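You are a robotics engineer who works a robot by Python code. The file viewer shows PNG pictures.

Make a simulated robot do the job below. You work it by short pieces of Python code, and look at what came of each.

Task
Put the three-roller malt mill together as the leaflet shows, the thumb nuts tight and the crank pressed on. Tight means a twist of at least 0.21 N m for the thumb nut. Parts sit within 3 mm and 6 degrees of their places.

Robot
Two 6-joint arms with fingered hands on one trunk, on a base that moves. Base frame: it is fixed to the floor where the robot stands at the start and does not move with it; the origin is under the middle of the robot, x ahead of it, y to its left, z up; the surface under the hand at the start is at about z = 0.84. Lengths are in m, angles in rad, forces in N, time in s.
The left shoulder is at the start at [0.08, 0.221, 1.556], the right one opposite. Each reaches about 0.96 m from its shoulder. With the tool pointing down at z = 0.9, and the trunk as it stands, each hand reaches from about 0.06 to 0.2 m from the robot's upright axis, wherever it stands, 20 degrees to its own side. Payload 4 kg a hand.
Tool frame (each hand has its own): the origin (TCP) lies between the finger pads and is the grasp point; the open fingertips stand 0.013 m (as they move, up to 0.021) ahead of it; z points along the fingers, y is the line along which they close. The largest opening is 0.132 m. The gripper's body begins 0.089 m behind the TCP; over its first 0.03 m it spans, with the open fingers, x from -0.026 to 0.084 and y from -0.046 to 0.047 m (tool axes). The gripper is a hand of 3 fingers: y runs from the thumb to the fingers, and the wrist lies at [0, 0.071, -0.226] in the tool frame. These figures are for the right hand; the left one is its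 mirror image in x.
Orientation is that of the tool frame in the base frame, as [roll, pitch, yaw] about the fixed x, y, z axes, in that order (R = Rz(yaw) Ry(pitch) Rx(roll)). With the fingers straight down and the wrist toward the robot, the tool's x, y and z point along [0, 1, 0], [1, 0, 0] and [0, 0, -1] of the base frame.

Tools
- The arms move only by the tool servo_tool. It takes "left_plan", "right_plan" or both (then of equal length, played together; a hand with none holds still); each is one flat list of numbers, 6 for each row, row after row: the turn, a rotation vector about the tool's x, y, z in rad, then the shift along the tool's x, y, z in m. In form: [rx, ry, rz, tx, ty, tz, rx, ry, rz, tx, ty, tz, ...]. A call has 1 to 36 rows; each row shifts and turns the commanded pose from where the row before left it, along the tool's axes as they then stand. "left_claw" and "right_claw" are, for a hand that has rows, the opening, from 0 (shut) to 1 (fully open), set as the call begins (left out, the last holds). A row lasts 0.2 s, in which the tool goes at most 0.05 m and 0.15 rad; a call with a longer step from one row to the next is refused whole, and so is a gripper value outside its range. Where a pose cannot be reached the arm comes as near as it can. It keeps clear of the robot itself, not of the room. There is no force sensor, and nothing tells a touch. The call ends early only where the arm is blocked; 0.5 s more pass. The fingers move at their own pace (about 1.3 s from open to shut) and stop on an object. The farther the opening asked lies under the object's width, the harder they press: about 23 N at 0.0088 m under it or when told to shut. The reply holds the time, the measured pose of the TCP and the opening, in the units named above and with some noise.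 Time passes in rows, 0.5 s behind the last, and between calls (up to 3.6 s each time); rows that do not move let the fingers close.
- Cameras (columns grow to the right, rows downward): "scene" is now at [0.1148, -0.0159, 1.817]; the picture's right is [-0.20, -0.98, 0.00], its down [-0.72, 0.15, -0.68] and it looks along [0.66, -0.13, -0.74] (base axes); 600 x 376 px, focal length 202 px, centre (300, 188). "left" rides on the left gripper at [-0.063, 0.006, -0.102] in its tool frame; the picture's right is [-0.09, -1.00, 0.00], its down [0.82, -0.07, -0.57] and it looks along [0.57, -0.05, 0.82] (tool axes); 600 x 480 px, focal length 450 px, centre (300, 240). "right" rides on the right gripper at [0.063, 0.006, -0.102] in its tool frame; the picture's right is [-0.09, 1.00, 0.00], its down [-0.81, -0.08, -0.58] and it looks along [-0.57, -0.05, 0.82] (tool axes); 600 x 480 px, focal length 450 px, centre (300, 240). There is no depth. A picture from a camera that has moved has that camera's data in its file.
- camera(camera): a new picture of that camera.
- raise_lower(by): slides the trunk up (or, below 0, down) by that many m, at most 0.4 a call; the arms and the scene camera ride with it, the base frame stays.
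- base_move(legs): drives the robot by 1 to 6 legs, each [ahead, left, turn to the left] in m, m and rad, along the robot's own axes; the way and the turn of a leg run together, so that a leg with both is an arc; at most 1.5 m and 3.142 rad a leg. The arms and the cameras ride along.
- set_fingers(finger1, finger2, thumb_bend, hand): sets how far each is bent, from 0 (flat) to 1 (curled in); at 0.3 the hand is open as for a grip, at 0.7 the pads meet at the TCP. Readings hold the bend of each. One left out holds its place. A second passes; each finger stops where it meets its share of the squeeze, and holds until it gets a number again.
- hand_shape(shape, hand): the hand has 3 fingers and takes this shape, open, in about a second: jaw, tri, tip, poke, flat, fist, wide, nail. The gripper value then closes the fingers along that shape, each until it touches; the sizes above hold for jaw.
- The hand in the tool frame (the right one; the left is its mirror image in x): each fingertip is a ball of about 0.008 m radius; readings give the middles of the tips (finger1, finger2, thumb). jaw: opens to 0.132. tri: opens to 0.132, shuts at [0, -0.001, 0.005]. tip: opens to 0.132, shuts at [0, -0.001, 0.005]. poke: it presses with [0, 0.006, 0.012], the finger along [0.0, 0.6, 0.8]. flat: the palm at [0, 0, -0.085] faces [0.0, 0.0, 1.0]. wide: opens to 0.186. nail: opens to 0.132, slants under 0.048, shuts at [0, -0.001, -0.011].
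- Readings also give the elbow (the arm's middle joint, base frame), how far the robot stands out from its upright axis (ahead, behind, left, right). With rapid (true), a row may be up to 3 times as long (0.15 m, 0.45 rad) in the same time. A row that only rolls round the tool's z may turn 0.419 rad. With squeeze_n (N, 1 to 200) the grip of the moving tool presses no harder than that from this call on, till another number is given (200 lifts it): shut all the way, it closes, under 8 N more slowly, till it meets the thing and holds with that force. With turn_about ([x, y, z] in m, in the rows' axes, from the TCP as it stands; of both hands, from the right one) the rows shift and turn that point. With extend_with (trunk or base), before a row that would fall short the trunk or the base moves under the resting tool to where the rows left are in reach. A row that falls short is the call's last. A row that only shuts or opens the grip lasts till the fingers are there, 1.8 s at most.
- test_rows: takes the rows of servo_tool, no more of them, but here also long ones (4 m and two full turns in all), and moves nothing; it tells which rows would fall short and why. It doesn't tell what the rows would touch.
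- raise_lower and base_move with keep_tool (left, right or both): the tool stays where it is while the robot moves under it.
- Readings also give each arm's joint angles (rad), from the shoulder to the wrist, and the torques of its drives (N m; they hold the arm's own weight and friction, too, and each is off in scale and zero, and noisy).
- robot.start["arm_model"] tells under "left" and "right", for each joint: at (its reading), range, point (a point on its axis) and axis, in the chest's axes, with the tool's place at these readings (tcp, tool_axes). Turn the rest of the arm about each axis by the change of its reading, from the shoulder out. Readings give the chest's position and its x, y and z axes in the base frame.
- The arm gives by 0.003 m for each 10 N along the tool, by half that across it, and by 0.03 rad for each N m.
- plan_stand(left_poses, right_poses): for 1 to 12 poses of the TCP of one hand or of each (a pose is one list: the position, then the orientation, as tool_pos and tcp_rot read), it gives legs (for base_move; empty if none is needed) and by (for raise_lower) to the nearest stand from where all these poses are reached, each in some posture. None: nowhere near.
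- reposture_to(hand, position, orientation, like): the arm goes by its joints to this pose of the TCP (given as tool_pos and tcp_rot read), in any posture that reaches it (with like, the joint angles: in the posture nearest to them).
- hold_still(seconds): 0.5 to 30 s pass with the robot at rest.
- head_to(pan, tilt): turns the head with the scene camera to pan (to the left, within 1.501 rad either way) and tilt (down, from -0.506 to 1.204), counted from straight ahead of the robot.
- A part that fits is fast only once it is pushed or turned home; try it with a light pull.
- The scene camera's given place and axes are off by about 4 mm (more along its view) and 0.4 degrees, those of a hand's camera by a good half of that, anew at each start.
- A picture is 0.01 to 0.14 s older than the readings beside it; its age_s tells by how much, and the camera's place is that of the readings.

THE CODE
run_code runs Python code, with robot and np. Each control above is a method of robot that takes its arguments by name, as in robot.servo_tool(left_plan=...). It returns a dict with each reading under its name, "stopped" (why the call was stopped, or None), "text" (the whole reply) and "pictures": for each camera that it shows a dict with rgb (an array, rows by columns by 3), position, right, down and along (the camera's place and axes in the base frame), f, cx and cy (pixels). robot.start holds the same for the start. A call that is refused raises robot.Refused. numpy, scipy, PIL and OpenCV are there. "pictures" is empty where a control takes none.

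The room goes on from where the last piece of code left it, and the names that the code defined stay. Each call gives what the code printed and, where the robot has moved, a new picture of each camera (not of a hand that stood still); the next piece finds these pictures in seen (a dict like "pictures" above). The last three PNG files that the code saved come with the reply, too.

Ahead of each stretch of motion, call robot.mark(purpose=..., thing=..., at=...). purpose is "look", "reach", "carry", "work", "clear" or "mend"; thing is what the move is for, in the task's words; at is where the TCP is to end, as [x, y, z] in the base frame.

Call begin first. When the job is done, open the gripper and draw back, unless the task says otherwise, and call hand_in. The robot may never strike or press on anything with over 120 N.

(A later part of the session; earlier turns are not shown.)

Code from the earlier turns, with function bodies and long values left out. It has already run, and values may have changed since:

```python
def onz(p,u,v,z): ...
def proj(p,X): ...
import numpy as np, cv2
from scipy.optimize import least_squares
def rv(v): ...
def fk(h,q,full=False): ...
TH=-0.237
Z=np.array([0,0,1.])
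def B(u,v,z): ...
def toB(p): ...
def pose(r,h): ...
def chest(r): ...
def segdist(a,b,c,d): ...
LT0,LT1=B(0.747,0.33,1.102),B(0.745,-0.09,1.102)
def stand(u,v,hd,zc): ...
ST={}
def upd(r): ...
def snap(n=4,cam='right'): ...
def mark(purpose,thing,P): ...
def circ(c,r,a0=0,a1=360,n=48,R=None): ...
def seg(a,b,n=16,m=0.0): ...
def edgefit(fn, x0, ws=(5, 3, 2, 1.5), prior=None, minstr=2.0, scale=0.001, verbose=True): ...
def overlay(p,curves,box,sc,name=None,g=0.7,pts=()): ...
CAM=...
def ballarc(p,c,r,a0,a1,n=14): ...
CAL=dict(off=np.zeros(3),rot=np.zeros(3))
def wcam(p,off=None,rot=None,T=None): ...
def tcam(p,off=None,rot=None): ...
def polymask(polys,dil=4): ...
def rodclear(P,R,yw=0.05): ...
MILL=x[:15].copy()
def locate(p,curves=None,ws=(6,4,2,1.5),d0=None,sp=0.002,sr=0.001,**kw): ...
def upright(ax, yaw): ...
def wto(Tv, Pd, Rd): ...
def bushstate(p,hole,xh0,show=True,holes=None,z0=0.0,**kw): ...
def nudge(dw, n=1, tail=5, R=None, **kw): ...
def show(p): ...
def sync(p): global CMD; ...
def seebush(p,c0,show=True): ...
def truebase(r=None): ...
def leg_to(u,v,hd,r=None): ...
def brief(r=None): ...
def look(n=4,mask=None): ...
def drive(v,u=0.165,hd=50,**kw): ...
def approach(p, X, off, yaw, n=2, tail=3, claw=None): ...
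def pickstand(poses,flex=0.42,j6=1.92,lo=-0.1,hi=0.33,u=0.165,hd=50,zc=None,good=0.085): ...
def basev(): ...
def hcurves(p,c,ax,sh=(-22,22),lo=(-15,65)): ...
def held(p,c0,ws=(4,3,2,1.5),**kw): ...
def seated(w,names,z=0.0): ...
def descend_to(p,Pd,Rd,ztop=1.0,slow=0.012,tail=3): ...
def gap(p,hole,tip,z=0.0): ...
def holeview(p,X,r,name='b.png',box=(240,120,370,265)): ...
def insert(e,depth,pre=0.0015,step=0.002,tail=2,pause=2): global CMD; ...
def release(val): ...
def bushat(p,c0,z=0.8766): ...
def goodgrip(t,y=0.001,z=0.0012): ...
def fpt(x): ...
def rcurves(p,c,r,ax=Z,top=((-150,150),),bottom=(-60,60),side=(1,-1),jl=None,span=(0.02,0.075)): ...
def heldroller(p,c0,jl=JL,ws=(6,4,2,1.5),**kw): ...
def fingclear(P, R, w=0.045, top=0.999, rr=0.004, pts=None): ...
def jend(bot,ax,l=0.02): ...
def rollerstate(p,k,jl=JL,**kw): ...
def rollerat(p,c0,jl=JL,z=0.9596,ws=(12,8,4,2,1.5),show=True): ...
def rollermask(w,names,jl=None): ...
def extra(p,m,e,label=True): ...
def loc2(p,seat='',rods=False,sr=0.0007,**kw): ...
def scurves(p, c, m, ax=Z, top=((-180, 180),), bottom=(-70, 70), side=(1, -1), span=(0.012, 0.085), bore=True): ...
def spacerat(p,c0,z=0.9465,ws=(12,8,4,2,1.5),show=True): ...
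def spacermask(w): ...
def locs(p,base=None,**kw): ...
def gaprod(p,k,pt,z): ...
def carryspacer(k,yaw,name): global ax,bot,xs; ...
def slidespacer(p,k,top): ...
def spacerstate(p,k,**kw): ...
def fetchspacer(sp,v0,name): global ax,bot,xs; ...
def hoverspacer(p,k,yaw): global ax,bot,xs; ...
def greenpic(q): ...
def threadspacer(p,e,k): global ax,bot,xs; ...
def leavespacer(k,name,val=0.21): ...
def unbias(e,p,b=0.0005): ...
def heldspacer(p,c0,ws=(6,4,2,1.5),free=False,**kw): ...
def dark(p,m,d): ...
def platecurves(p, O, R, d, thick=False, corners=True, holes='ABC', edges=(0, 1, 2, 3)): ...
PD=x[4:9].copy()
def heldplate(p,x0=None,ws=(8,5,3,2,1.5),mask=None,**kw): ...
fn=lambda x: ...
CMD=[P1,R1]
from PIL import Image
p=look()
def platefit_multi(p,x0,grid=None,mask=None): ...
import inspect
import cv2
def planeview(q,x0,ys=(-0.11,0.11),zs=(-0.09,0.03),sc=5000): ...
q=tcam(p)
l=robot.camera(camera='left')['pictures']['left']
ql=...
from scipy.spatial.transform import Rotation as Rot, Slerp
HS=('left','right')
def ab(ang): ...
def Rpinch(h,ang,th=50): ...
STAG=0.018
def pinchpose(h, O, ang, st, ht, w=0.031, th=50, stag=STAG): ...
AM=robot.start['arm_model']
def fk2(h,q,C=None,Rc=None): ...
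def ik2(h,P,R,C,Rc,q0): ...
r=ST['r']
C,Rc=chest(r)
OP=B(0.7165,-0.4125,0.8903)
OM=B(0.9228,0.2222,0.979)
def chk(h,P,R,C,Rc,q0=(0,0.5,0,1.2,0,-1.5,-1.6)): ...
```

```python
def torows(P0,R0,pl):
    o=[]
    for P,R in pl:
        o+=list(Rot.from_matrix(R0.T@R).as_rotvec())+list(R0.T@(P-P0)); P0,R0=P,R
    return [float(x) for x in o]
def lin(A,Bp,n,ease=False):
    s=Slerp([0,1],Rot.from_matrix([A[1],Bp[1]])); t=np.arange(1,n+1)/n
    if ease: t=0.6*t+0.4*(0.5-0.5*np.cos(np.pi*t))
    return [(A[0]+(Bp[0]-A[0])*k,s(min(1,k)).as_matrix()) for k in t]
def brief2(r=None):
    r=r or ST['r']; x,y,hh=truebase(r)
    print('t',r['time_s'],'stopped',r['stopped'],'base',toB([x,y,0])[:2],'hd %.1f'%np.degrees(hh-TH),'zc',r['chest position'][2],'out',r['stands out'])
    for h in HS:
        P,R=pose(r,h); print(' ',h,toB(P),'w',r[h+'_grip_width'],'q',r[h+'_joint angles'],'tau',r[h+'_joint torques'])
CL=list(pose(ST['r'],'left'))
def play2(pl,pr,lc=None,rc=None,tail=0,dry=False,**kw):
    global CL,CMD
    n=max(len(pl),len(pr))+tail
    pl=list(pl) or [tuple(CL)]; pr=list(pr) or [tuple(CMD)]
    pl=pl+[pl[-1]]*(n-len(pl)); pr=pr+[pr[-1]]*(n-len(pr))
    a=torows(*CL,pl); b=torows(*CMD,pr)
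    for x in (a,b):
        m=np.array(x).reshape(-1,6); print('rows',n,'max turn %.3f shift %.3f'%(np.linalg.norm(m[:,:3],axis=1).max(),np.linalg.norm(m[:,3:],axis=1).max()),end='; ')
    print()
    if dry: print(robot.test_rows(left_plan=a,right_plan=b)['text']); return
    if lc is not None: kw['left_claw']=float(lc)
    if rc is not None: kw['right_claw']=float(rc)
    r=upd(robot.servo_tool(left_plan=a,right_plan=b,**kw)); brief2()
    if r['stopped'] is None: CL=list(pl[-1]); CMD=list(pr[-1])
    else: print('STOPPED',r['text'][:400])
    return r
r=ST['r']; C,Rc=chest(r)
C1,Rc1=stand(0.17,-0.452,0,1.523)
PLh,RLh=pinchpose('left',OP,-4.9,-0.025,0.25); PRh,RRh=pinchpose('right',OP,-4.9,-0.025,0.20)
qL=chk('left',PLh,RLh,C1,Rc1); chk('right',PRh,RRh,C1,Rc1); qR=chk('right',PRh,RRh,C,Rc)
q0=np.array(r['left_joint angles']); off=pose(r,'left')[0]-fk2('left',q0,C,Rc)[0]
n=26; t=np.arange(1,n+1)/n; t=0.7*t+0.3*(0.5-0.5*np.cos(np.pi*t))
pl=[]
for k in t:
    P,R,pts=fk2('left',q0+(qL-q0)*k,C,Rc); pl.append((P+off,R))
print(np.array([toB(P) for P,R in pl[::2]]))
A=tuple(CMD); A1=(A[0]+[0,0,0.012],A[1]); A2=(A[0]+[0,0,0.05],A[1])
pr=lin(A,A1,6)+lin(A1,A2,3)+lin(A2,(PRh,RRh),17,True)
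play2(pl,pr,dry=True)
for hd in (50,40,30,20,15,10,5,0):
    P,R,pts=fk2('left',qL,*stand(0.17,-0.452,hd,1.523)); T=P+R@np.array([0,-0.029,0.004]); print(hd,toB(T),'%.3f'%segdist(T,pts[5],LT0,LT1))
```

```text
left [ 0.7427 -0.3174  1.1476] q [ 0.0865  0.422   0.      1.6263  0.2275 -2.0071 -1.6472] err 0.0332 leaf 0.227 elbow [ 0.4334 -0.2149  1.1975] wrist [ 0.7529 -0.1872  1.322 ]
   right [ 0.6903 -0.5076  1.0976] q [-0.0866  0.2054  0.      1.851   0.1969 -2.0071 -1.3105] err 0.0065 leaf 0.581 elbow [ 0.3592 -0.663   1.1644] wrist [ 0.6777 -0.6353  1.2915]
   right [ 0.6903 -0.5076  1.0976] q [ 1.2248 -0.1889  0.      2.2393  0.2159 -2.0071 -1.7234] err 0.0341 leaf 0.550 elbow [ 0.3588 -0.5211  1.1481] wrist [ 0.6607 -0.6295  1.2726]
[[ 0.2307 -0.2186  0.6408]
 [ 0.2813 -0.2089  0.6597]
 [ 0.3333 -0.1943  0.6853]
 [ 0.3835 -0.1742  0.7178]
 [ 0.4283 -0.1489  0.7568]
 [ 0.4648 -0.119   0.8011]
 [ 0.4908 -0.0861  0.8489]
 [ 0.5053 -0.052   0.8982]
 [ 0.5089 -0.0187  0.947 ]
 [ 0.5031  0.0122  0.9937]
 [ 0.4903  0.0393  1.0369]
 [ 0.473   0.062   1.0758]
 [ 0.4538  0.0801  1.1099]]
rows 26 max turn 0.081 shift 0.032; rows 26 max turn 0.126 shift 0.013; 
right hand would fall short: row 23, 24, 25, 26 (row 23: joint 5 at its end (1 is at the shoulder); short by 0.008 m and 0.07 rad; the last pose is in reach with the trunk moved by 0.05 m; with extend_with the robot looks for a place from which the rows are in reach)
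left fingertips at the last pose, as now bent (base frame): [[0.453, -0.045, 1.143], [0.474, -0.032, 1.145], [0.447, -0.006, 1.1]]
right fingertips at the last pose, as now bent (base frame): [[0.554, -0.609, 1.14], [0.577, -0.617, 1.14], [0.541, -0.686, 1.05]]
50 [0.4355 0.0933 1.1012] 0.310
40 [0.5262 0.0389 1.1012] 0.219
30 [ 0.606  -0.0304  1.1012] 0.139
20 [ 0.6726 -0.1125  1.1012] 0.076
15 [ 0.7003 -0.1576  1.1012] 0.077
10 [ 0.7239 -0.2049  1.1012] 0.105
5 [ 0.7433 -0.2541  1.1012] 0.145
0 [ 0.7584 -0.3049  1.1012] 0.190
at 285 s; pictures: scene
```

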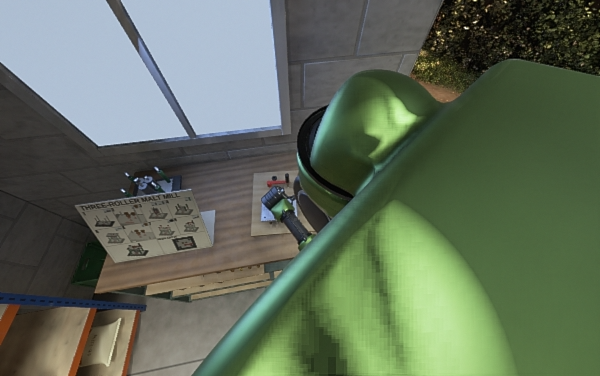

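```python
PRh,RRh=pinchpose('right',OP,-4.9,-0.022,0.045)
chk('right',PRh,RRh,C,Rc); chk('right',PRh,RRh,C1,Rc1); chk('right',PRh,RRh,*stand(0.17,-0.452,0,1.39))
qL=np.array([0.03,0.25,0,1.66,0.18,-1.93,-1.64])
P,R,_=fk2('left',qL,*stand(0.17,-0.452,0,1.39)); print('left after turn+lowering',toB(P),toB(R[:,2]))
n=24; t=np.arange(1,n+1)/n; t=0.7*t+0.3*(0.5-0.5*np.cos(np.pi*t)); pl=[]
for k in t:
    kk=np.full(7,k); kk[0]=1-(1-k)**2.2; kk[1]=k**1.4
    P,R,pts=fk2('left',q0+(qL-q0)*kk,C,Rc); pl.append((P+off,R))
print(np.array([toB(P) for P,R in pl[::2]]))
for hd in (50,30,20,15,10,5,0):
    P,R,pts=fk2('left',qL,*stand(0.17,-0.452,hd,1.523)); T=P+R@np.array([0,-0.029,0.004]); print(hd,toB(T),'%.3f'%segdist(T,pts[5],LT0,LT1))
A=tuple(CMD); A1=(A[0]+[0,0,0.012],A[1]); A2=(A[0]+[0,0,0.055],A[1])
pr0=lin(A,A1,6)+lin(A1,A2,3)
pr=lin(A2,(PRh,RRh),n,True)
# lowest hand point on the right hand's way (claw closing from 0.132 to 0.031 in the first 5 rows)
for i,(P,R) in enumerate(pr):
    w=max(0.031,0.132-0.02*i); tp=np.array([[0,-w/2-0.009,0.004],[0.012,w/2+0.008,0.005],[-0.012,w/2+0.008,0.005]])
    if i%3==0: print(i,toB(P),'low %.3f'%((P+tp@R.T)[:,2].min()-0.009))
play2([tuple(CL)]*9+pl,pr0+pr,dry=True)
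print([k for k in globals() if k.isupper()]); 
```

```text
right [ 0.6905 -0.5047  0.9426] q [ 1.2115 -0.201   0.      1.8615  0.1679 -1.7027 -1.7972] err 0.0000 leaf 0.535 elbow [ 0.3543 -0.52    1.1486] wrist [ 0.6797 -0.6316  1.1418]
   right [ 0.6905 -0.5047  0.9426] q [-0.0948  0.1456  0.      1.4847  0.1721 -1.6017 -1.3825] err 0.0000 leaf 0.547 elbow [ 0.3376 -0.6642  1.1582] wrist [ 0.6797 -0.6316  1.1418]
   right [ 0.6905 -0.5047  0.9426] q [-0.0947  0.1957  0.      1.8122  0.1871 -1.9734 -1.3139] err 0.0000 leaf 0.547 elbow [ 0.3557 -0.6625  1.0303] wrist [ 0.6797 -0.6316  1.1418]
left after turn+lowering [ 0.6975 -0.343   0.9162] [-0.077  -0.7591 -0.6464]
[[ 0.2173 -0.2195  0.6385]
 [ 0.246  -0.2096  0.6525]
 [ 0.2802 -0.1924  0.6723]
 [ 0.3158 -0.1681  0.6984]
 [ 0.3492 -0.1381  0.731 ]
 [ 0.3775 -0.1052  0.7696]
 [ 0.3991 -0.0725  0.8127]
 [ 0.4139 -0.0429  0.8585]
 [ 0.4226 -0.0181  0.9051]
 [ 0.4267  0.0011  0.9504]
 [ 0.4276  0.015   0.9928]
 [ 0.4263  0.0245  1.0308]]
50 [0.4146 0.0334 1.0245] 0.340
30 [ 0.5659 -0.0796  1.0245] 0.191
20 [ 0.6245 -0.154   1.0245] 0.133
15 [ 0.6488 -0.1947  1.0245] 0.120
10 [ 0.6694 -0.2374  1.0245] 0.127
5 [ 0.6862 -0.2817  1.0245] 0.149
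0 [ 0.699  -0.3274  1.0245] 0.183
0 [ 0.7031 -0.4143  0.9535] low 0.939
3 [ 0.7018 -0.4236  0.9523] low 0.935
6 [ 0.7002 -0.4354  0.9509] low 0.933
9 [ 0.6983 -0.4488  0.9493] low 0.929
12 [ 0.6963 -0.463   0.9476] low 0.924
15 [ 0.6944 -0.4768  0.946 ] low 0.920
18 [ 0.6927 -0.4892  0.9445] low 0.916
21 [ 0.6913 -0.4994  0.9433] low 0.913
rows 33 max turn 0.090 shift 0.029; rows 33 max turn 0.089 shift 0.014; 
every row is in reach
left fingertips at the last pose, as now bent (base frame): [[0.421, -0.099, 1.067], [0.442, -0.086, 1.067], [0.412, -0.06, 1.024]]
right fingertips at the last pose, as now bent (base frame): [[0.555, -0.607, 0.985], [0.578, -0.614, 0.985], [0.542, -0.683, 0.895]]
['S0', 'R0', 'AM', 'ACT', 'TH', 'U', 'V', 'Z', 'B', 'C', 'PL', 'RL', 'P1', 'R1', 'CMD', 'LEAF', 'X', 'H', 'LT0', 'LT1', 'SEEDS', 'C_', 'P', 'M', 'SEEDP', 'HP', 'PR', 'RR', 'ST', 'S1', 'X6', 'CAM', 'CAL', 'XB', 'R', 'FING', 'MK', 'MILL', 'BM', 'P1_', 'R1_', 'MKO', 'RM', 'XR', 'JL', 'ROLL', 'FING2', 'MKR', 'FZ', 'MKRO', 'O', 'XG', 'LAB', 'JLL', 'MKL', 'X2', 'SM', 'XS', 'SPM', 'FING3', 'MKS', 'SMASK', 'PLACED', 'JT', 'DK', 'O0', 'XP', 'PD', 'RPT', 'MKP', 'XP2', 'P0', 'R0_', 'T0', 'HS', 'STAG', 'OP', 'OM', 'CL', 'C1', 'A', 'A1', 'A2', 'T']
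at 285 s; pictures: scene
```

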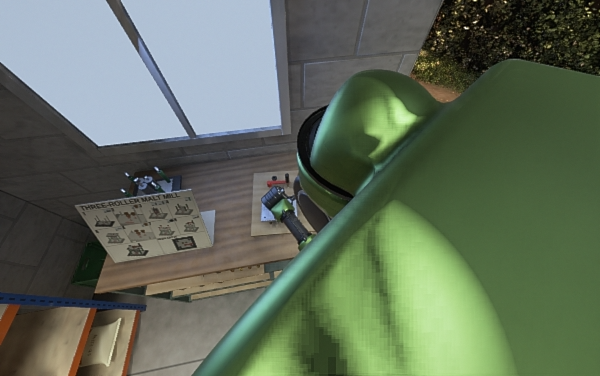

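```python
print(fk('right',np.array(ST['r']['right_joint angles']))[0], fk2('right',ST['r']['right_joint angles'])[0])
PRh,RRh=pinchpose('right',OP,-4.9,-0.022,0.04)
qL=np.array([0.10,0.28,0,1.64,0.18,-1.94,-1.6])
P,R,_=fk2('left',qL,*stand(0.17,-0.452,0,1.40)); print('left after turn+lowering',toB(P),toB(R[:,2]),'thumb',toB(P+R@np.array([0,-0.025,0.004])))
HULL=np.array([[x,y,z] for x in(-0.028,0.028) for y in(-0.06,0.06) for z in(-0.13,-0.045)]+[[x,y,0.013] for x in(-0.02,0.02) for y in(-0.038,0.038)]+[[0.09,y,z] for y in(-0.03,0.04) for z in(-0.13,-0.085)])
def hull(h,P,R): return P+(HULL*([-1,1,1] if h=='left' else 1))@R.T
pl=[]; dm=[]
for k in t:
    kk=np.full(7,k); kk[0]=1-(1-k)**2.2; kk[1]=k**1.6
    P,R,pts=fk2('left',q0+(qL-q0)*kk,C,Rc); pl.append((P+off,R))
    Hh=np.array([toB(x) for x in hull('left',P,R)]); dm.append(np.hypot(np.maximum(0,0.48-Hh[:,0]),np.maximum(0,Hh[:,2]-0.84)).min())
print('bench clearance',np.round(dm,3))
for hd in (25,20,15,10,5):
    P,R,pts=fk2('left',qL,*stand(0.17,-0.452,hd,1.523)); Hh=np.array([toB(x) for x in hull('left',P,R)])
    ul=0.747-(1.102-np.minimum(Hh[:,2],1.102))*0.36
    print(hd,'leaflet clearance %.3f'%np.sqrt(np.maximum(0,ul-Hh[:,0])**2+np.maximum(0,-0.09-Hh[:,1])**2+np.maximum(0,Hh[:,2]-1.102)**2).min())
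mark('mend','top plate',A2[0])
r=play2([],pr0)
p=look(); q=wcam(p)
fn=lambda x:platecurves(q,x[:3],rv(x[3:6]*10)@np.stack([*ab(-4.9),Z],1),PD)
x=edgefit(fn,np.r_[OP,0,0,0],ws=(12,8,5,3,2,1.5)); print(toB(x[:3]),np.degrees(toB(x[3:]*10)))
pLev=p
```

```text
[ 0.3659 -0.385  -0.6209] [ 0.3659 -0.385  -0.6209]
left after turn+lowering [ 0.7173 -0.3101  0.9336] [ 0.0008 -0.7627 -0.6468] thumb [ 0.7171 -0.297   0.9119]
bench clearance [0.225 0.217 0.205 0.191 0.176 0.16  0.144 0.128 0.114 0.1   0.088 0.077 0.068 0.062 0.06  0.069 0.086 0.095 0.105 0.12  0.137 0.155 0.174 0.192]
25 leaflet clearance 0.100
20 leaflet clearance 0.071
15 leaflet clearance 0.055
10 leaflet clearance 0.057
5 leaflet clearance 0.042
rows 9 max turn 0.000 shift 0.000; rows 9 max turn 0.000 shift 0.014; 
t 287.4 stopped None base [ 0.1704 -0.4517] hd 50.5 zc 1.5233 out [0.423, 0.29, 0.348, 0.456]
  left [ 0.2067 -0.2219  0.6335] w 0.039 q [-0.585, -0.34, 0.0, 0.965, 0.508, -0.689, 0.176] tau [0.56, -2.69, -0.96, 3.06, 0.12, 0.07, 0.26]
  right [ 0.7039 -0.4112  0.9534] w 0.1193 q [0.403, -0.293, 0.0, 2.051, -0.384, -1.169, -2.531] tau [-1.92, 3.51, -1.23, 7.41, -0.14, 0.28, 0.25]
edgefit n 239 med|r| 0.16 p90 0.42 sd(mm) [0.03 0.04 0.08 0.1  0.11 0.06]
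[ 0.7153 -0.4121  0.8902] [-0.0594 -0.1758 -0.0555]
at 287 s; pictures: scene, right
```

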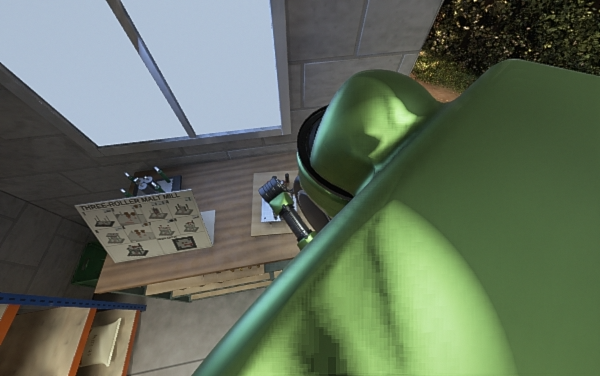

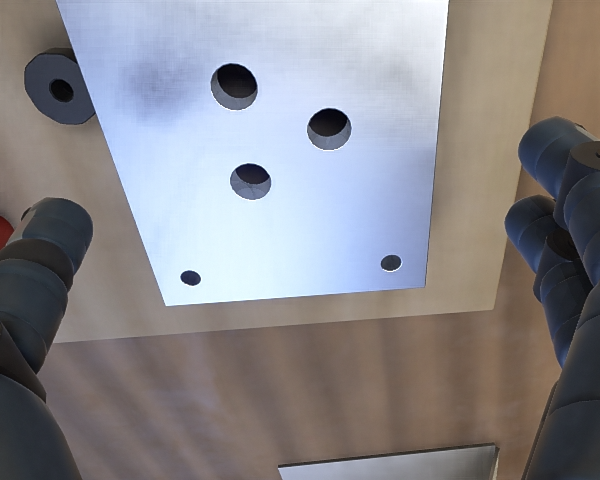

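```python
OP=x[:3].copy(); PANG=-4.95
print('foot plate edge',toB(onz(q,280,466,0.843)),toB(onz(q,497,445,0.843)),'board edge',toB(onz(q,60,342,0.856)),toB(onz(q,495,309,0.856)),'n1',toB(onz(q,62,90,0.869)))
PRh,RRh=pinchpose('right',OP,PANG,-0.022,0.04)
mark('reach','top plate',PRh)
upd(robot.hand_shape(shape='jaw',hand='right'))
pr=lin(tuple(CMD),(PRh,RRh),len(pl),True)
r=play2(pl,pr,lc=0.235,rc=0.235)
```

```text
foot plate edge [ 0.7811 -0.0892  0.843 ] [ 0.5923 -0.0889  0.843 ] board edge [ 0.8852 -0.2862  0.856 ] [ 0.6093 -0.2655  0.856 ] n1 [ 0.7992 -0.4389  0.869 ]
rows 24 max turn 0.087 shift 0.030; rows 24 max turn 0.089 shift 0.005; 
t 294.2 stopped None base [ 0.1722 -0.4518] hd 50.5 zc 1.5232 out [0.593, 0.29, 0.313, 0.559]
  left [0.4117 0.0638 1.0569] w 0.0312 q [0.099, 0.274, 0.0, 1.656, 0.176, -1.946, -1.595] tau [0.23, 12.54, -1.02, 7.23, 0.29, 0.01, 0.36]
  right [ 0.6895 -0.5026  0.9386] w 0.031 q [1.22, -0.211, 0.0, 1.862, 0.171, -1.689, -1.81] tau [-1.15, 3.61, -1.36, 7.02, 0.45, -0.35, 0.16]
at 294 s; pictures: scene, right, left
```

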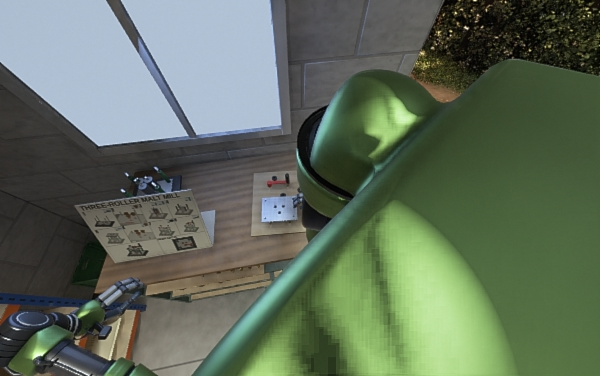

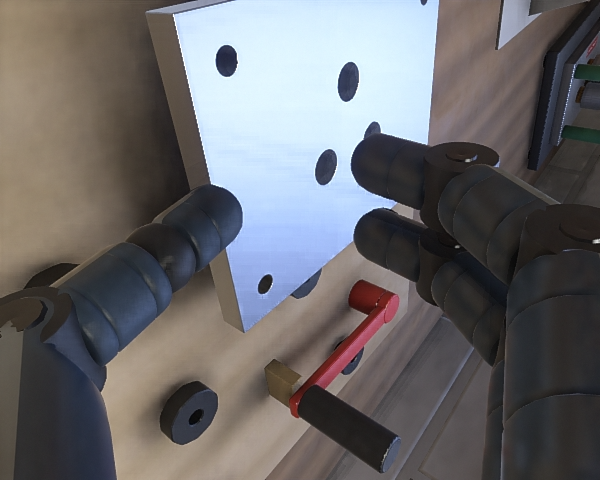

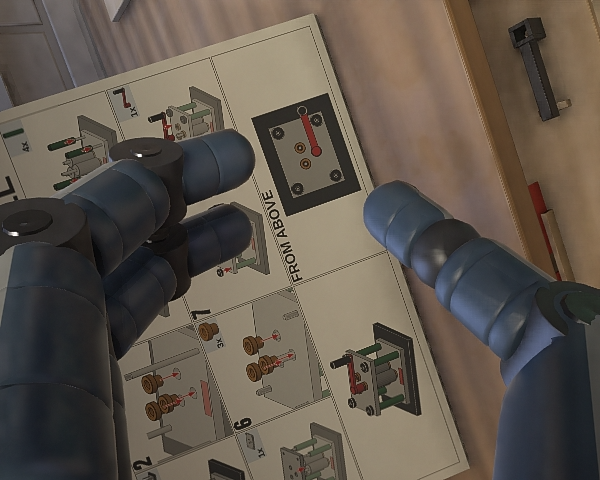

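```python
l=robot.camera(camera='left')['pictures']['left']
print('leaflet bottom corners',toB(onz(l,315,13,0.843)),toB(onz(l,470,468,0.843)))
def leafd(X):
    X=np.atleast_2d(X); p0=np.array([0.592,0.843]); p1=np.array([0.747,1.102]); e=p1-p0
    s=np.clip(((X[:,[0,2]]-p0)@e)/(e@e),0,1); d=np.linalg.norm(X[:,[0,2]]-(p0+s[:,None]*e),axis=1)
    return np.hypot(d,np.maximum(0,np.maximum(-0.089-X[:,1],X[:,1]-0.331)))
HF=np.array([[x,y,z] for x in(-0.028,0,0.028) for y in(-0.055,0,0.055) for z in(-0.14,-0.11,-0.08,-0.045)]+[[x,y,0.013] for x in(-0.02,0.02) for y in(-0.034,0.034)]+[[0.09,y,z] for y in(-0.03,0.04) for z in(-0.13,-0.085)])
q_=np.array(ST['r']['left_joint angles'])
for v1 in (-0.452,-0.48):
  for hd in (35,30,25,20,15,10,5,0):
    P,R,pts=fk2('left',q_,*stand(0.172,-0.452+(v1+0.452)*(50-hd)/50,hd,1.523)); Hh=np.array([toB(x) for x in P+(HF*[-1,1,1])@R.T])
    print(v1,hd,'hand %.3f'%leafd(Hh).min(),'wrist axis %.3f'%leafd(np.array([toB(pts[5]+(pts[6]-pts[5])*k) for k in (0,0.5,1,1.5)])).min(),toB(P))
pr_=look(); Image.fromarray(pr_['rgb'].astype(np.uint8)).resize((1200,960)).save('r.png'); pHov=pr_
```

```text
leaflet bottom corners [ 0.5865 -0.0827  0.843 ] [0.583  0.3339 0.843 ]
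-0.452 35 hand 0.132 wrist axis 0.261 [ 0.5374 -0.0227  1.0585]
-0.452 30 hand 0.100 wrist axis 0.223 [ 0.5734 -0.0562  1.0585]
-0.452 25 hand 0.070 wrist axis 0.188 [ 0.6064 -0.0927  1.0585]
-0.452 20 hand 0.049 wrist axis 0.155 [ 0.6361 -0.132   1.0585]
-0.452 15 hand 0.038 wrist axis 0.125 [ 0.6622 -0.1736  1.0585]
-0.452 10 hand 0.040 wrist axis 0.100 [ 0.6846 -0.2174  1.0585]
-0.452 5 hand 0.041 wrist axis 0.101 [ 0.7031 -0.263   1.0585]
-0.452 0 hand 0.079 wrist axis 0.128 [ 0.7175 -0.31    1.0585]
-0.48 35 hand 0.132 wrist axis 0.261 [ 0.5374 -0.0311  1.0585]
-0.48 30 hand 0.100 wrist axis 0.223 [ 0.5734 -0.0674  1.0585]
-0.48 25 hand 0.070 wrist axis 0.188 [ 0.6064 -0.1067  1.0585]
-0.48 20 hand 0.060 wrist axis 0.155 [ 0.6361 -0.1488  1.0585]
-0.48 15 hand 0.047 wrist axis 0.125 [ 0.6622 -0.1932  1.0585]
-0.48 10 hand 0.050 wrist axis 0.107 [ 0.6846 -0.2398  1.0585]
-0.48 5 hand 0.062 wrist axis 0.119 [ 0.7031 -0.2882  1.0585]
-0.48 0 hand 0.107 wrist axis 0.154 [ 0.7175 -0.338   1.0585]
at 294 s; pictures: r.png
```

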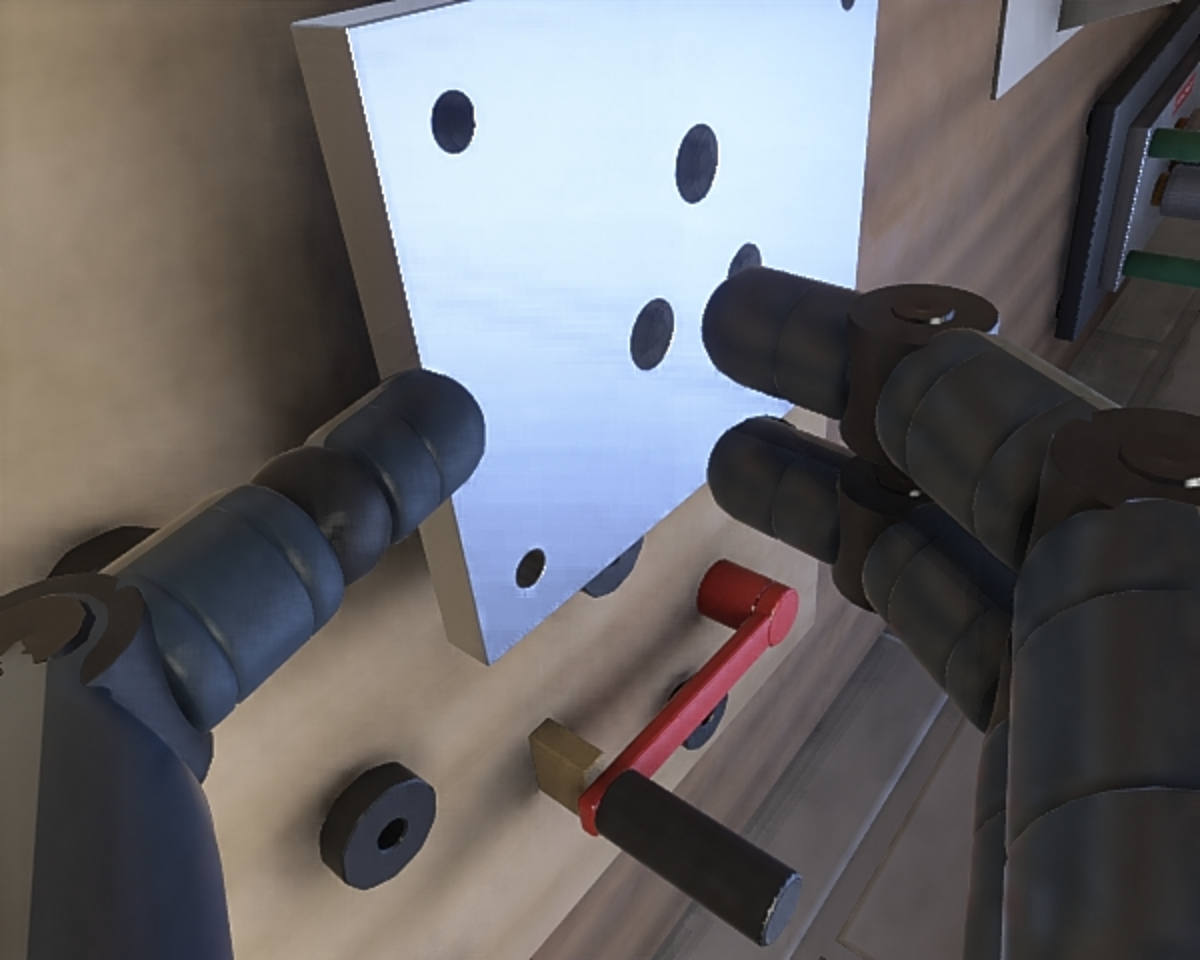

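```python
mark('reach','top plate',B(0.7175,-0.31,1.058))
r=upd(robot.base_move(legs=[[0,0,float(np.radians(-50.5))]],keep_tool='right')); brief2(); print(r['text'][:300])
```

```text
t 301.6 stopped None base [ 0.1723 -0.4523] hd 1.3 zc 1.5236 out [0.592, 0.29, 0.314, 0.299]
  left [ 0.7193 -0.2975  1.0555] w 0.0312 q [0.099, 0.272, 0.0, 1.66, 0.178, -1.948, -1.595] tau [0.31, 12.42, -1.01, 7.32, 0.33, -0.01, 0.38]
  right [ 0.6902 -0.4917  0.9386] w 0.031 q [-0.099, 0.12, 0.0, 1.511, 0.169, -1.597, -1.377] tau [-2.06, 9.58, -1.43, 6.36, 0.43, -0.24, 0.25]
time_s: 301.6
left_tool_pos: [0.6293, -0.4581, 1.0555]
left_tcp_rot: [2.277, 0.008, -0.202]
left_grip_width: 0.0312
left_shape: jaw
left_bend: [0.61, 0.61, 0.6]
left_fingertips: [[-0.0118, 0.0221, 0.0054], [0.0118, 0.0236, 0.0047], [0.0001, -0.0248, 0.0044]]
left_joint angles: [0.099, 0.272, 0.0, 1.
at 302 s; pictures: scene, right, left
```

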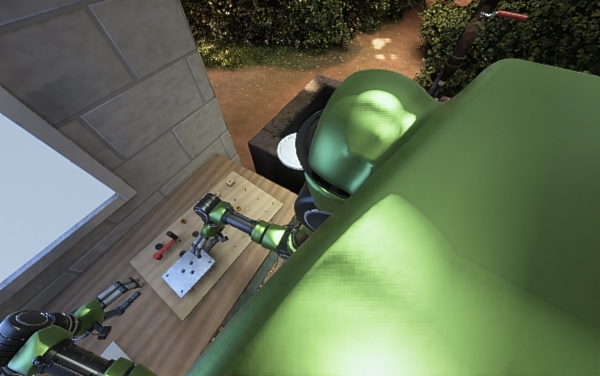

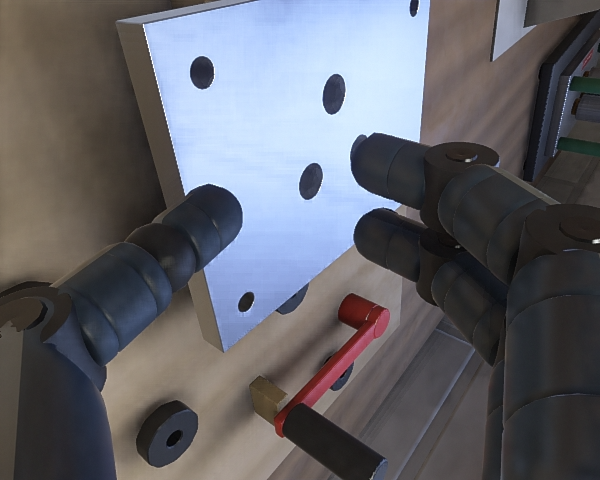

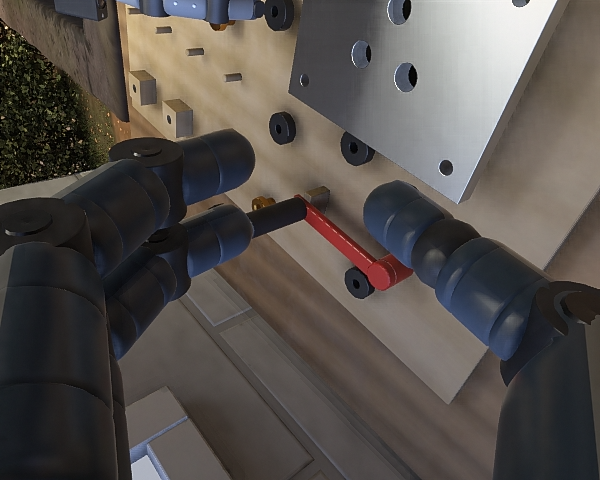

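```python
print(CAM,CAL)
L1=snap(6,'left'); Rr1=look(6); rd1=ST['r']
print({k:v for k,v in L1.items() if k!='rgb'}); print(pose(rd1,'left'))
mark('reach','top plate',pose(rd1,'left')[0]-[0,0,0.125])
r=upd(robot.raise_lower(by=-0.125,keep_tool='right')); brief2()
L2=snap(6,'left'); Rr2=look(6); rd2=ST['r']
```

```text
{'position': array([ 0.0632,  0.0058, -0.1022]), 'right': array([-0.0929,  0.9957, -0.0012]), 'along': array([-0.5733, -0.0525,  0.8176]), 'down': array([-0.814 , -0.0766, -0.5757])} {'off': array([ 0.0027,  0.    , -0.002 ]), 'rot': array([0.    , 0.0033, 0.    ])}
{'position': array([ 0.5822, -0.3711,  1.1279]), 'right': array([ 0.0345,  0.6522, -0.7572]), 'down': array([0.8986, 0.3115, 0.3092]), 'along': array([ 0.4375, -0.691 , -0.5754]), 'f': 450.4, 'cx': 300.0, 'cy': 240.0, 'age_s': 0.045, 'tcp': (array([ 0.6293, -0.4581,  1.0555]), array([[ 0.9796, -0.1242, -0.1577],
       [-0.2006, -0.637 , -0.7443],
       [-0.008 ,  0.7608, -0.6489]])), 'tips': array([[-0.0118,  0.0221,  0.0054],
       [ 0.0118,  0.0236,  0.0047],
       [ 0.0001, -0.0248,  0.0044]]), 'w': 0.0312, 't': 301.6, 'base': [0.0586, -0.4808, -0.216]}
(array([ 0.6293, -0.4581,  1.0555]), array([[ 0.9796, -0.1242, -0.1577],
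       [-0.2006, -0.637 , -0.7443],
       [-0.008 ,  0.7608, -0.6489]]))
t 304.3 stopped None base [ 0.1733 -0.4508] hd 1.3 zc 1.3977 out [0.592, 0.29, 0.314, 0.299]
  left [ 0.7189 -0.2967  0.9305] w 0.0312 q [0.101, 0.272, 0.0, 1.66, 0.178, -1.948, -1.595] tau [-0.74, 13.26, -0.88, 7.15, 0.27, -0.12, 0.45]
  right [ 0.6897 -0.4915  0.939 ] w 0.031 q [-0.099, 0.162, 0.0, 1.829, 0.183, -1.951, -1.312] tau [-1.49, 9.59, -1.23, 6.28, 0.48, -0.02, 0.19]
at 304 s; pictures: scene, left
```

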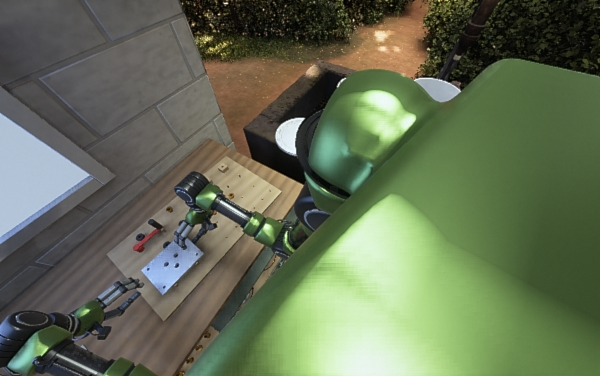

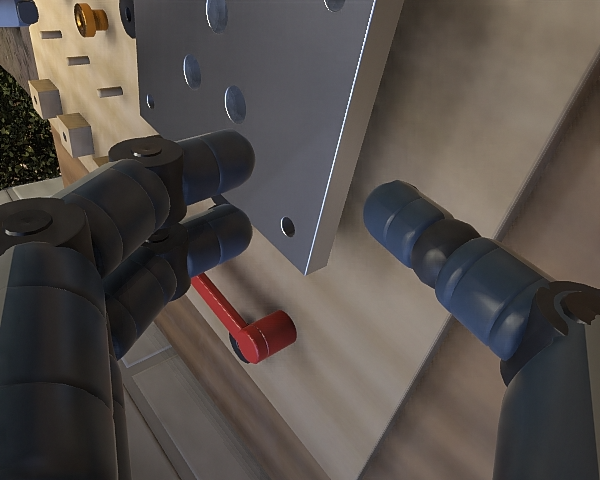

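```python
Mx=np.diag([-1.,1,1])
CAMS={'right':CAM,'left':dict(position=Mx@CAM['position'],right=-Mx@CAM['right'],down=Mx@CAM['down'],along=Mx@CAM['along'])}
def orth(A): u_,_,v_=np.linalg.svd(A); return u_@v_
def tcp_h(p,h):
    c=CAMS[h]; Aw=np.stack([p['right'],p['down'],p['along']],1); At=np.stack([c['right'],c['down'],c['along']],1)
    R=orth(Aw@At.T); return np.array(p['position'])-R@c['position'],R
CALS={'right':np.r_[CAL['off'],CAL['rot']],'left':np.zeros(6)}
def camh(p,h,T=None,cal=None):
    c=CAMS[h]; cal=CALS[h] if cal is None else cal; P,R=(np.zeros(3),np.eye(3)) if T is None else T
    Rk=R@Rot.from_rotvec(cal[3:]).as_matrix(); q=dict(p)
    q.update(position=P+R@(c['position']+cal[:3]),right=Rk@c['right'],down=Rk@c['down'],along=Rk@c['along']); return q
def lookh(h,n=5):
    p=snap(n,h); p['T']=tcp_h(p,h); p['h']=h; return p
for p_ in (L1,L2): p_['T']=tcp_h(p_,'left'); p_['h']='left'; print((p_['T'][0]-p_['tcp'][0])*1000,Rot.from_matrix(p_['T'][1]@p_['tcp'][1].T).as_rotvec())
print(camh(Rr2,'right')['along'],tcam(Rr2)['along'],(tcp_h(Rr2,'right')[0]-Rr2['T'][0])*1000)
def tiparc(q,c,r,dirv,half=75,n=24):
    e=c-q['position']; d=np.linalg.norm(e); e/=d; a=dirv-e*(dirv@e); a/=np.linalg.norm(a); b=np.cross(e,a)
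    t=np.radians(np.linspace(-half,half,n)); rr=r*np.sqrt(1-(r/d)**2)
    return c-e*r*r/d+rr*(np.cos(t)[:,None]*a+np.sin(t)[:,None]*b)
w=0.031; TIP=np.array([[0.0118,w/2+0.008,0.005],[-0.0118,w/2+0.008,0.005],[0,-w/2-0.009,0.0043]]); DIRS=np.array([[0,-0.5,0.87],[0,-0.5,0.87],[0,0.5,0.87]])
print(circ(np.zeros(3),1,n=8).shape if hasattr(circ(np.zeros(3),1,n=8),'shape') else circ(np.zeros(3),1,n=8), seg(np.zeros(3),np.ones(3),3,0.02))
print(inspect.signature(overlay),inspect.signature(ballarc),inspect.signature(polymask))
```

```text
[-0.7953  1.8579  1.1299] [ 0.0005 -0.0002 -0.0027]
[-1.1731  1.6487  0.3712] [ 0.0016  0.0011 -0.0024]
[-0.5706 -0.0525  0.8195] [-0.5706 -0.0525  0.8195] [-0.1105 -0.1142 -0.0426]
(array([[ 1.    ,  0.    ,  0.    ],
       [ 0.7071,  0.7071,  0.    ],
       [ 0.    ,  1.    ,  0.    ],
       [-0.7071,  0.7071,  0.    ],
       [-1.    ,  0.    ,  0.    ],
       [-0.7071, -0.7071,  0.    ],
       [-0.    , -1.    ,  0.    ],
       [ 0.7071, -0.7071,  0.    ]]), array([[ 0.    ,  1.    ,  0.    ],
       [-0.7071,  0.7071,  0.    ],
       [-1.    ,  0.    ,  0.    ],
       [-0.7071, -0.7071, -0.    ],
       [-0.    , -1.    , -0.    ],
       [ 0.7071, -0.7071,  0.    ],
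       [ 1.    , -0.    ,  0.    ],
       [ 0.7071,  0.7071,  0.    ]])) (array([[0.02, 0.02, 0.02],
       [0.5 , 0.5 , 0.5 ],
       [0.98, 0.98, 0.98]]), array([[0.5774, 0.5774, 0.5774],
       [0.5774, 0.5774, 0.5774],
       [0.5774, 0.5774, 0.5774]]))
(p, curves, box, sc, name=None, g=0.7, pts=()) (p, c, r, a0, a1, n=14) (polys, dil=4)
at 304 s; pictures: none, as the robot has not moved
```

```python
def intl(p,T):
    P,R=T; return [R.T@(np.array(p['position'])-P)]+[R.T@np.array(p[k]) for k in('right','down','along')]
ss=[intl(L1,L1['tcp']),intl(L2,L2['tcp']),intl(robot.start['pictures']['left'],pose(robot.start,'left'))]
for s_ in ss: print(np.round(s_,4).ravel())
m=np.mean(ss,0); A_=orth(m[1:].T); CAMS['left']=dict(position=m[0],right=A_[:,0],down=A_[:,1],along=A_[:,2])
for p_ in (L1,L2): p_['T']=tcp_h(p_,'left'); print((p_['T'][0]-p_['tcp'][0])*1000)
def ptsc(P):
    T=np.gradient(P,axis=0); return P,T/np.linalg.norm(T,axis=1)[:,None]
def tipcurves(q,tips,rs=(0.008,0.008,0.009)): return [(q,ptsc(tiparc(q,c,r_,d))) for c,r_,d in zip(tips,rs,DIRS)]
def pcurves(q,O,R,side=None):
    o=platecurves(q,O,R,PD)
    if side is not None:
        L=lambda a,b,z:O+R@np.array([a,b,z]); o.append((q,seg(L(-PD[0],side*PD[1],-PD[4]),L(PD[0],side*PD[1],-PD[4]),40,0.02)))
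    return o
qr=camh(Rr2,'right'); qr.pop('mask',None)
xr=edgefit(lambda x:tipcurves(qr,TIP+x[:9].reshape(3,3),np.array([0.008,0.008,0.009])+x[9:]),np.zeros(12),ws=(6,4,2,1.5),prior=lambda x:x/0.001*0.5); print(xr*1000)
RP0=np.stack([*ab(PANG),Z],1)
def fmask(mirror):
    polys=[[(245,200),(205,178),(130,235),(60,285),(0,290),(0,480),(120,480),(110,365),(200,285),(246,235)],[(348,165),(365,130),(500,140),(600,195),(600,480),(490,480),(495,360),(410,290),(350,250)]]
    if mirror: polys=[[(606-x,y-4) for x,y in P_] for P_ in polys]
    return polymask(polys,6)
FM={'right':fmask(0),'left':fmask(1)}
qw=camh(Rr2,'right',Rr2['T']); qw['mask']=FM['right']
xP=edgefit(lambda x:pcurves(qw,x[:3],rv(x[3:]*10)@RP0,-1),np.r_[OP,0,0,0],ws=(8,5,3,2,1.5)); print('plate from right',toB(xP[:3]),np.degrees(toB(xP[3:]*10)))
overlay(Rr2,pcurves(qw,xP[:3],rv(xP[3:]*10)@RP0,-1)+tipcurves(qr,TIP+xr[:9].reshape(3,3),np.array([0.008,0.008,0.009])+xr[9:]),(0,0,600,400),2,'a.png') if False else None
def draw(p,curves,name,sc=2,g=0.7):
    im=cv2.resize((255*(np.clip(np.asarray(p['rgb'],float),0,255)/255)**g).astype(np.uint8),None,fx=sc,fy=sc,interpolation=cv2.INTER_CUBIC)
    for q_,(P_,_) in curves:
        for u_,v_ in proj(q_,P_):
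            if np.isfinite(u_) and abs(u_)<5000 and abs(v_)<5000: cv2.circle(im,(int(round(u_*sc)),int(round(v_*sc))),1,(0,255,0),-1)
    Image.fromarray(im).save(name); return im
draw(Rr2,pcurves(qw,xP[:3],rv(xP[3:]*10)@RP0,-1)+tipcurves(qr,TIP+xr[:9].reshape(3,3),np.array([0.008,0.008,0.009])+xr[9:]),'a.png')
draw(L2,pcurves(camh(L2,'left',L2['T']),xP[:3],RP0,1)+tipcurves(camh(L2,'left'),TIP*[-1,1,1]),'b.png');
```

```text
[-0.0642  0.0055 -0.1043 -0.091  -0.9958  0.0005  0.8153 -0.0748 -0.5742  0.5718 -0.052   0.8187]
[-0.0644  0.0053 -0.1036 -0.0925 -0.9957 -0.0004  0.8157 -0.0754 -0.5736  0.5711 -0.0533  0.8191]
[-0.0634  0.0066 -0.1038 -0.0932 -0.9957 -0.0012  0.8143 -0.0755 -0.5755  0.5728 -0.0547  0.8178]
[-0.1193  0.4003  0.1633]
[-0.4982  0.1923 -0.5979]
edgefit n 72 med|r| 0.21 p90 0.51 sd(mm) [0.48 0.21 0.97 0.67 0.19 0.94 0.55 0.29 0.9  0.15 0.13 0.13]
[ 0.3202 -1.0139  0.264   0.4468 -0.4021  0.3357  0.5065 -1.2771  0.0492 -0.1259  0.3152  0.1386]
edgefit n 218 med|r| 0.10 p90 0.33 sd(mm) [0.08 0.06 0.07 0.06 0.12 0.07]
plate from right [ 0.7139 -0.4121  0.8895] [ 0.0208  0.0778 -0.0322]
at 304 s; pictures: a.png, b.png
```

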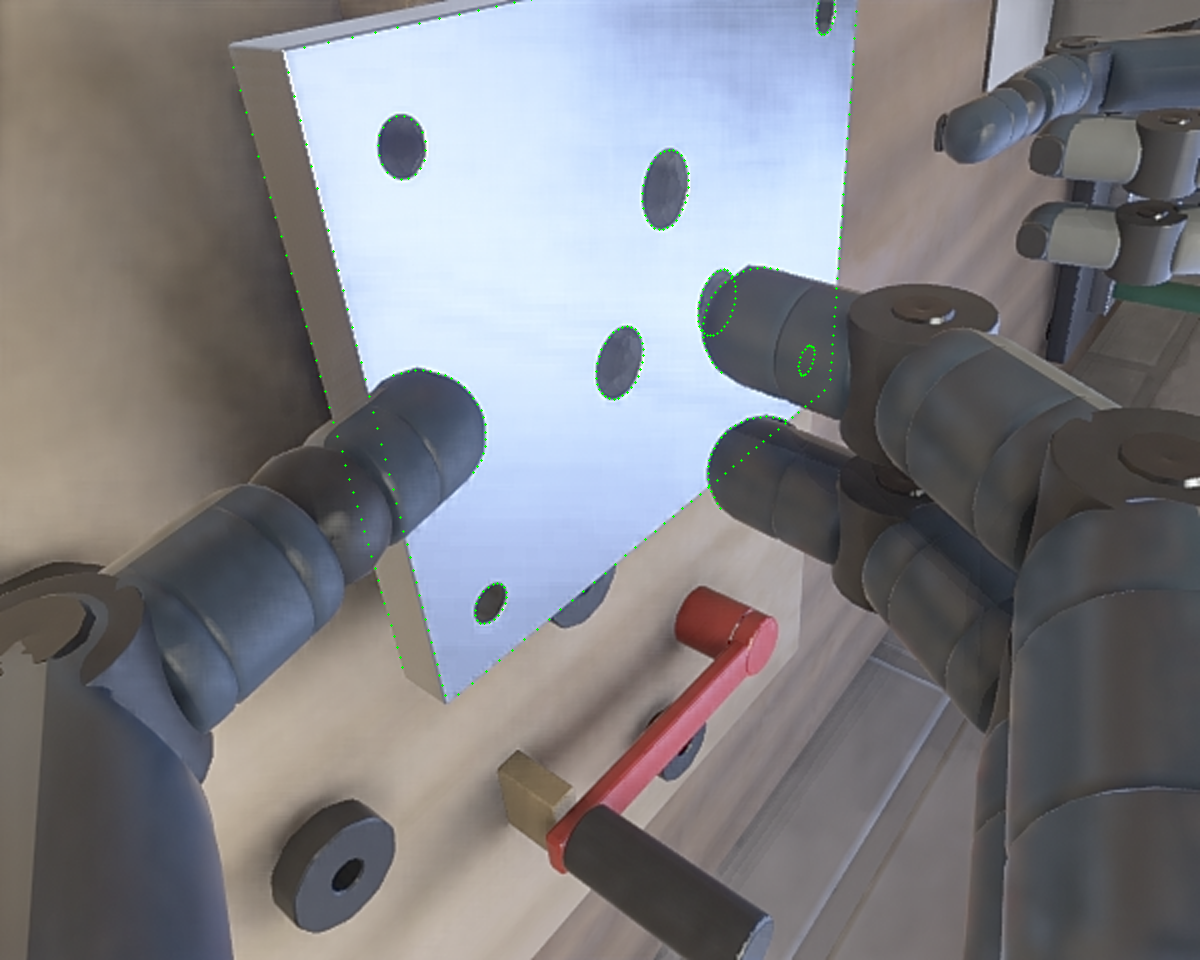

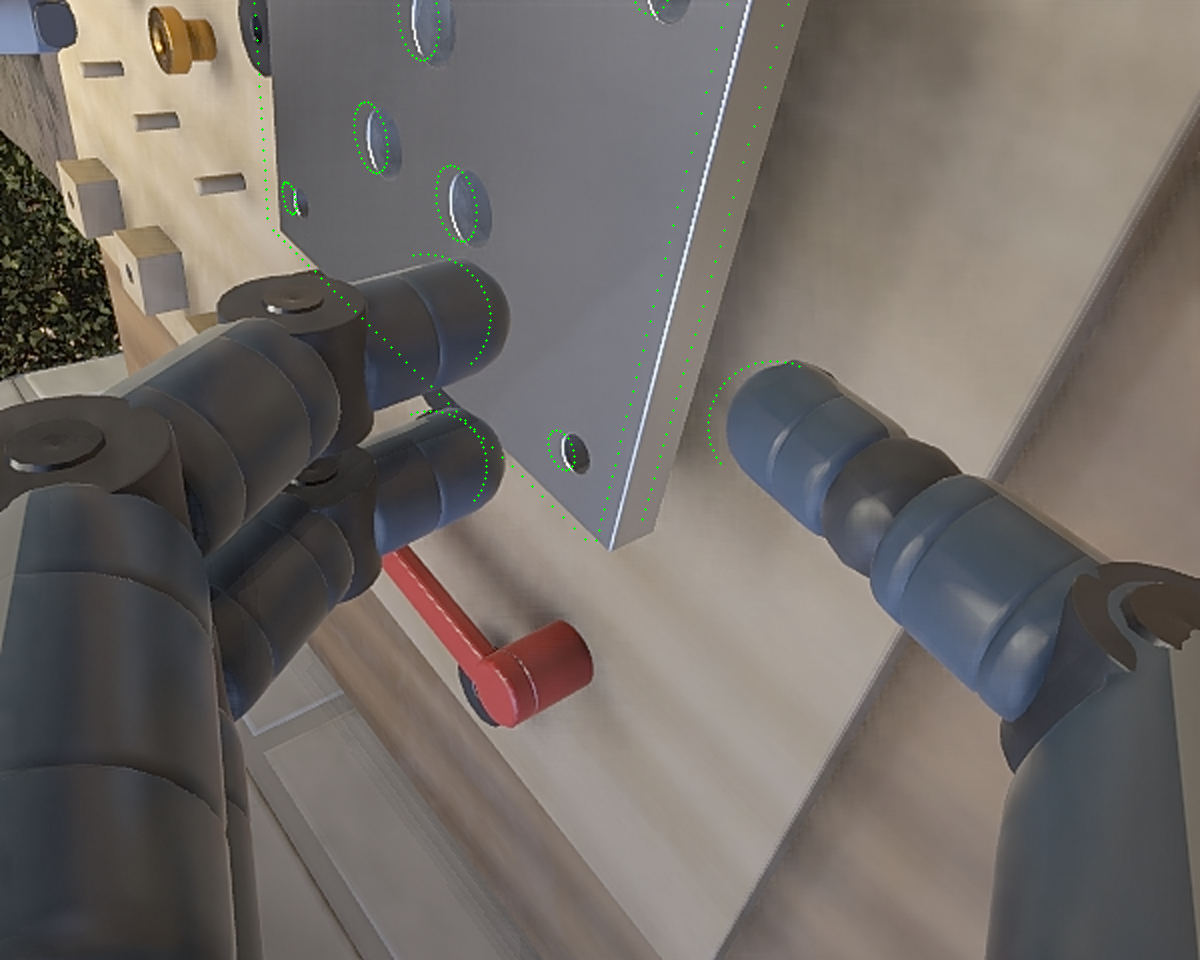

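```python
OP=xP[:3].copy(); RPw=rv(xP[3:]*10)@RP0
TIPV=TIP+xr[:9].reshape(3,3); RSV=np.array([0.008,0.008,0.009])+xr[9:]
def fnL(x):
    cal=np.r_[x[:3],x[3:6]*3]; o=tipcurves(camh(L2,'left',None,cal),TIPV*[-1,1,1],RSV)
    for p_,d in ((L1,x[6:9]),(L2,x[9:12])):
        q_=camh(p_,'left',(p_['T'][0]+d,p_['T'][1]),cal); q_['mask']=FM['left']; o+=pcurves(q_,OP,RPw,1)
    return o
xl=edgefit(fnL,np.r_[0,0.002,0,np.zeros(9)],ws=(8,5,3,2,1.5),prior=lambda x:np.r_[x[:3]/0.003,x[3:6]/0.0015,x[6:]/0.001]*0.5)
print(xl*1000); CALS['left']=np.r_[xl[:3],xl[3:6]*3]
draw(L2,[c for c in fnL(xl) if c[0]['rgb'] is L2['rgb']],'b.png')
print('left err bench',toB(xl[6:9])*1000,toB(xl[9:12])*1000)
# nut 3 and nut 1 from the left picture
qa=camh(L1,'left',(L1['T'][0]+xl[6:9],L1['T'][1]))
print('n3',toB(onz(qa,275,13,0.869)),'n2',toB(onz(qa,279,128,0.869)),'n1',toB(onz(qa,355,147,0.869)),'n4',toB(onz(qa,356,284,0.869)))
draw(L1,[c for c in fnL(xl) if c[0]['rgb'] is L1['rgb']],'a.png');
```

```text
edgefit n 553 med|r| 0.26 p90 0.63 sd(mm) [0.17 0.1  0.24 0.23 0.33 0.21 0.23 0.22 0.26 0.14 0.22 0.22]
[-0.5936  1.702  -1.3452  0.0807 -1.626   0.4957 -0.4495 -1.4392  0.0574  0.0154 -0.9091  1.3348]
left err bench [-0.0991 -1.5045  0.0574] [ 0.2285 -0.8801  1.3348]
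n3 [ 0.7226 -0.5529  0.869 ] n2 [ 0.817  -0.5335  0.869 ] n1 [ 0.7962 -0.439   0.869 ] n4 [ 0.9163 -0.4058  0.869 ]
at 304 s; pictures: b.png, a.png
```

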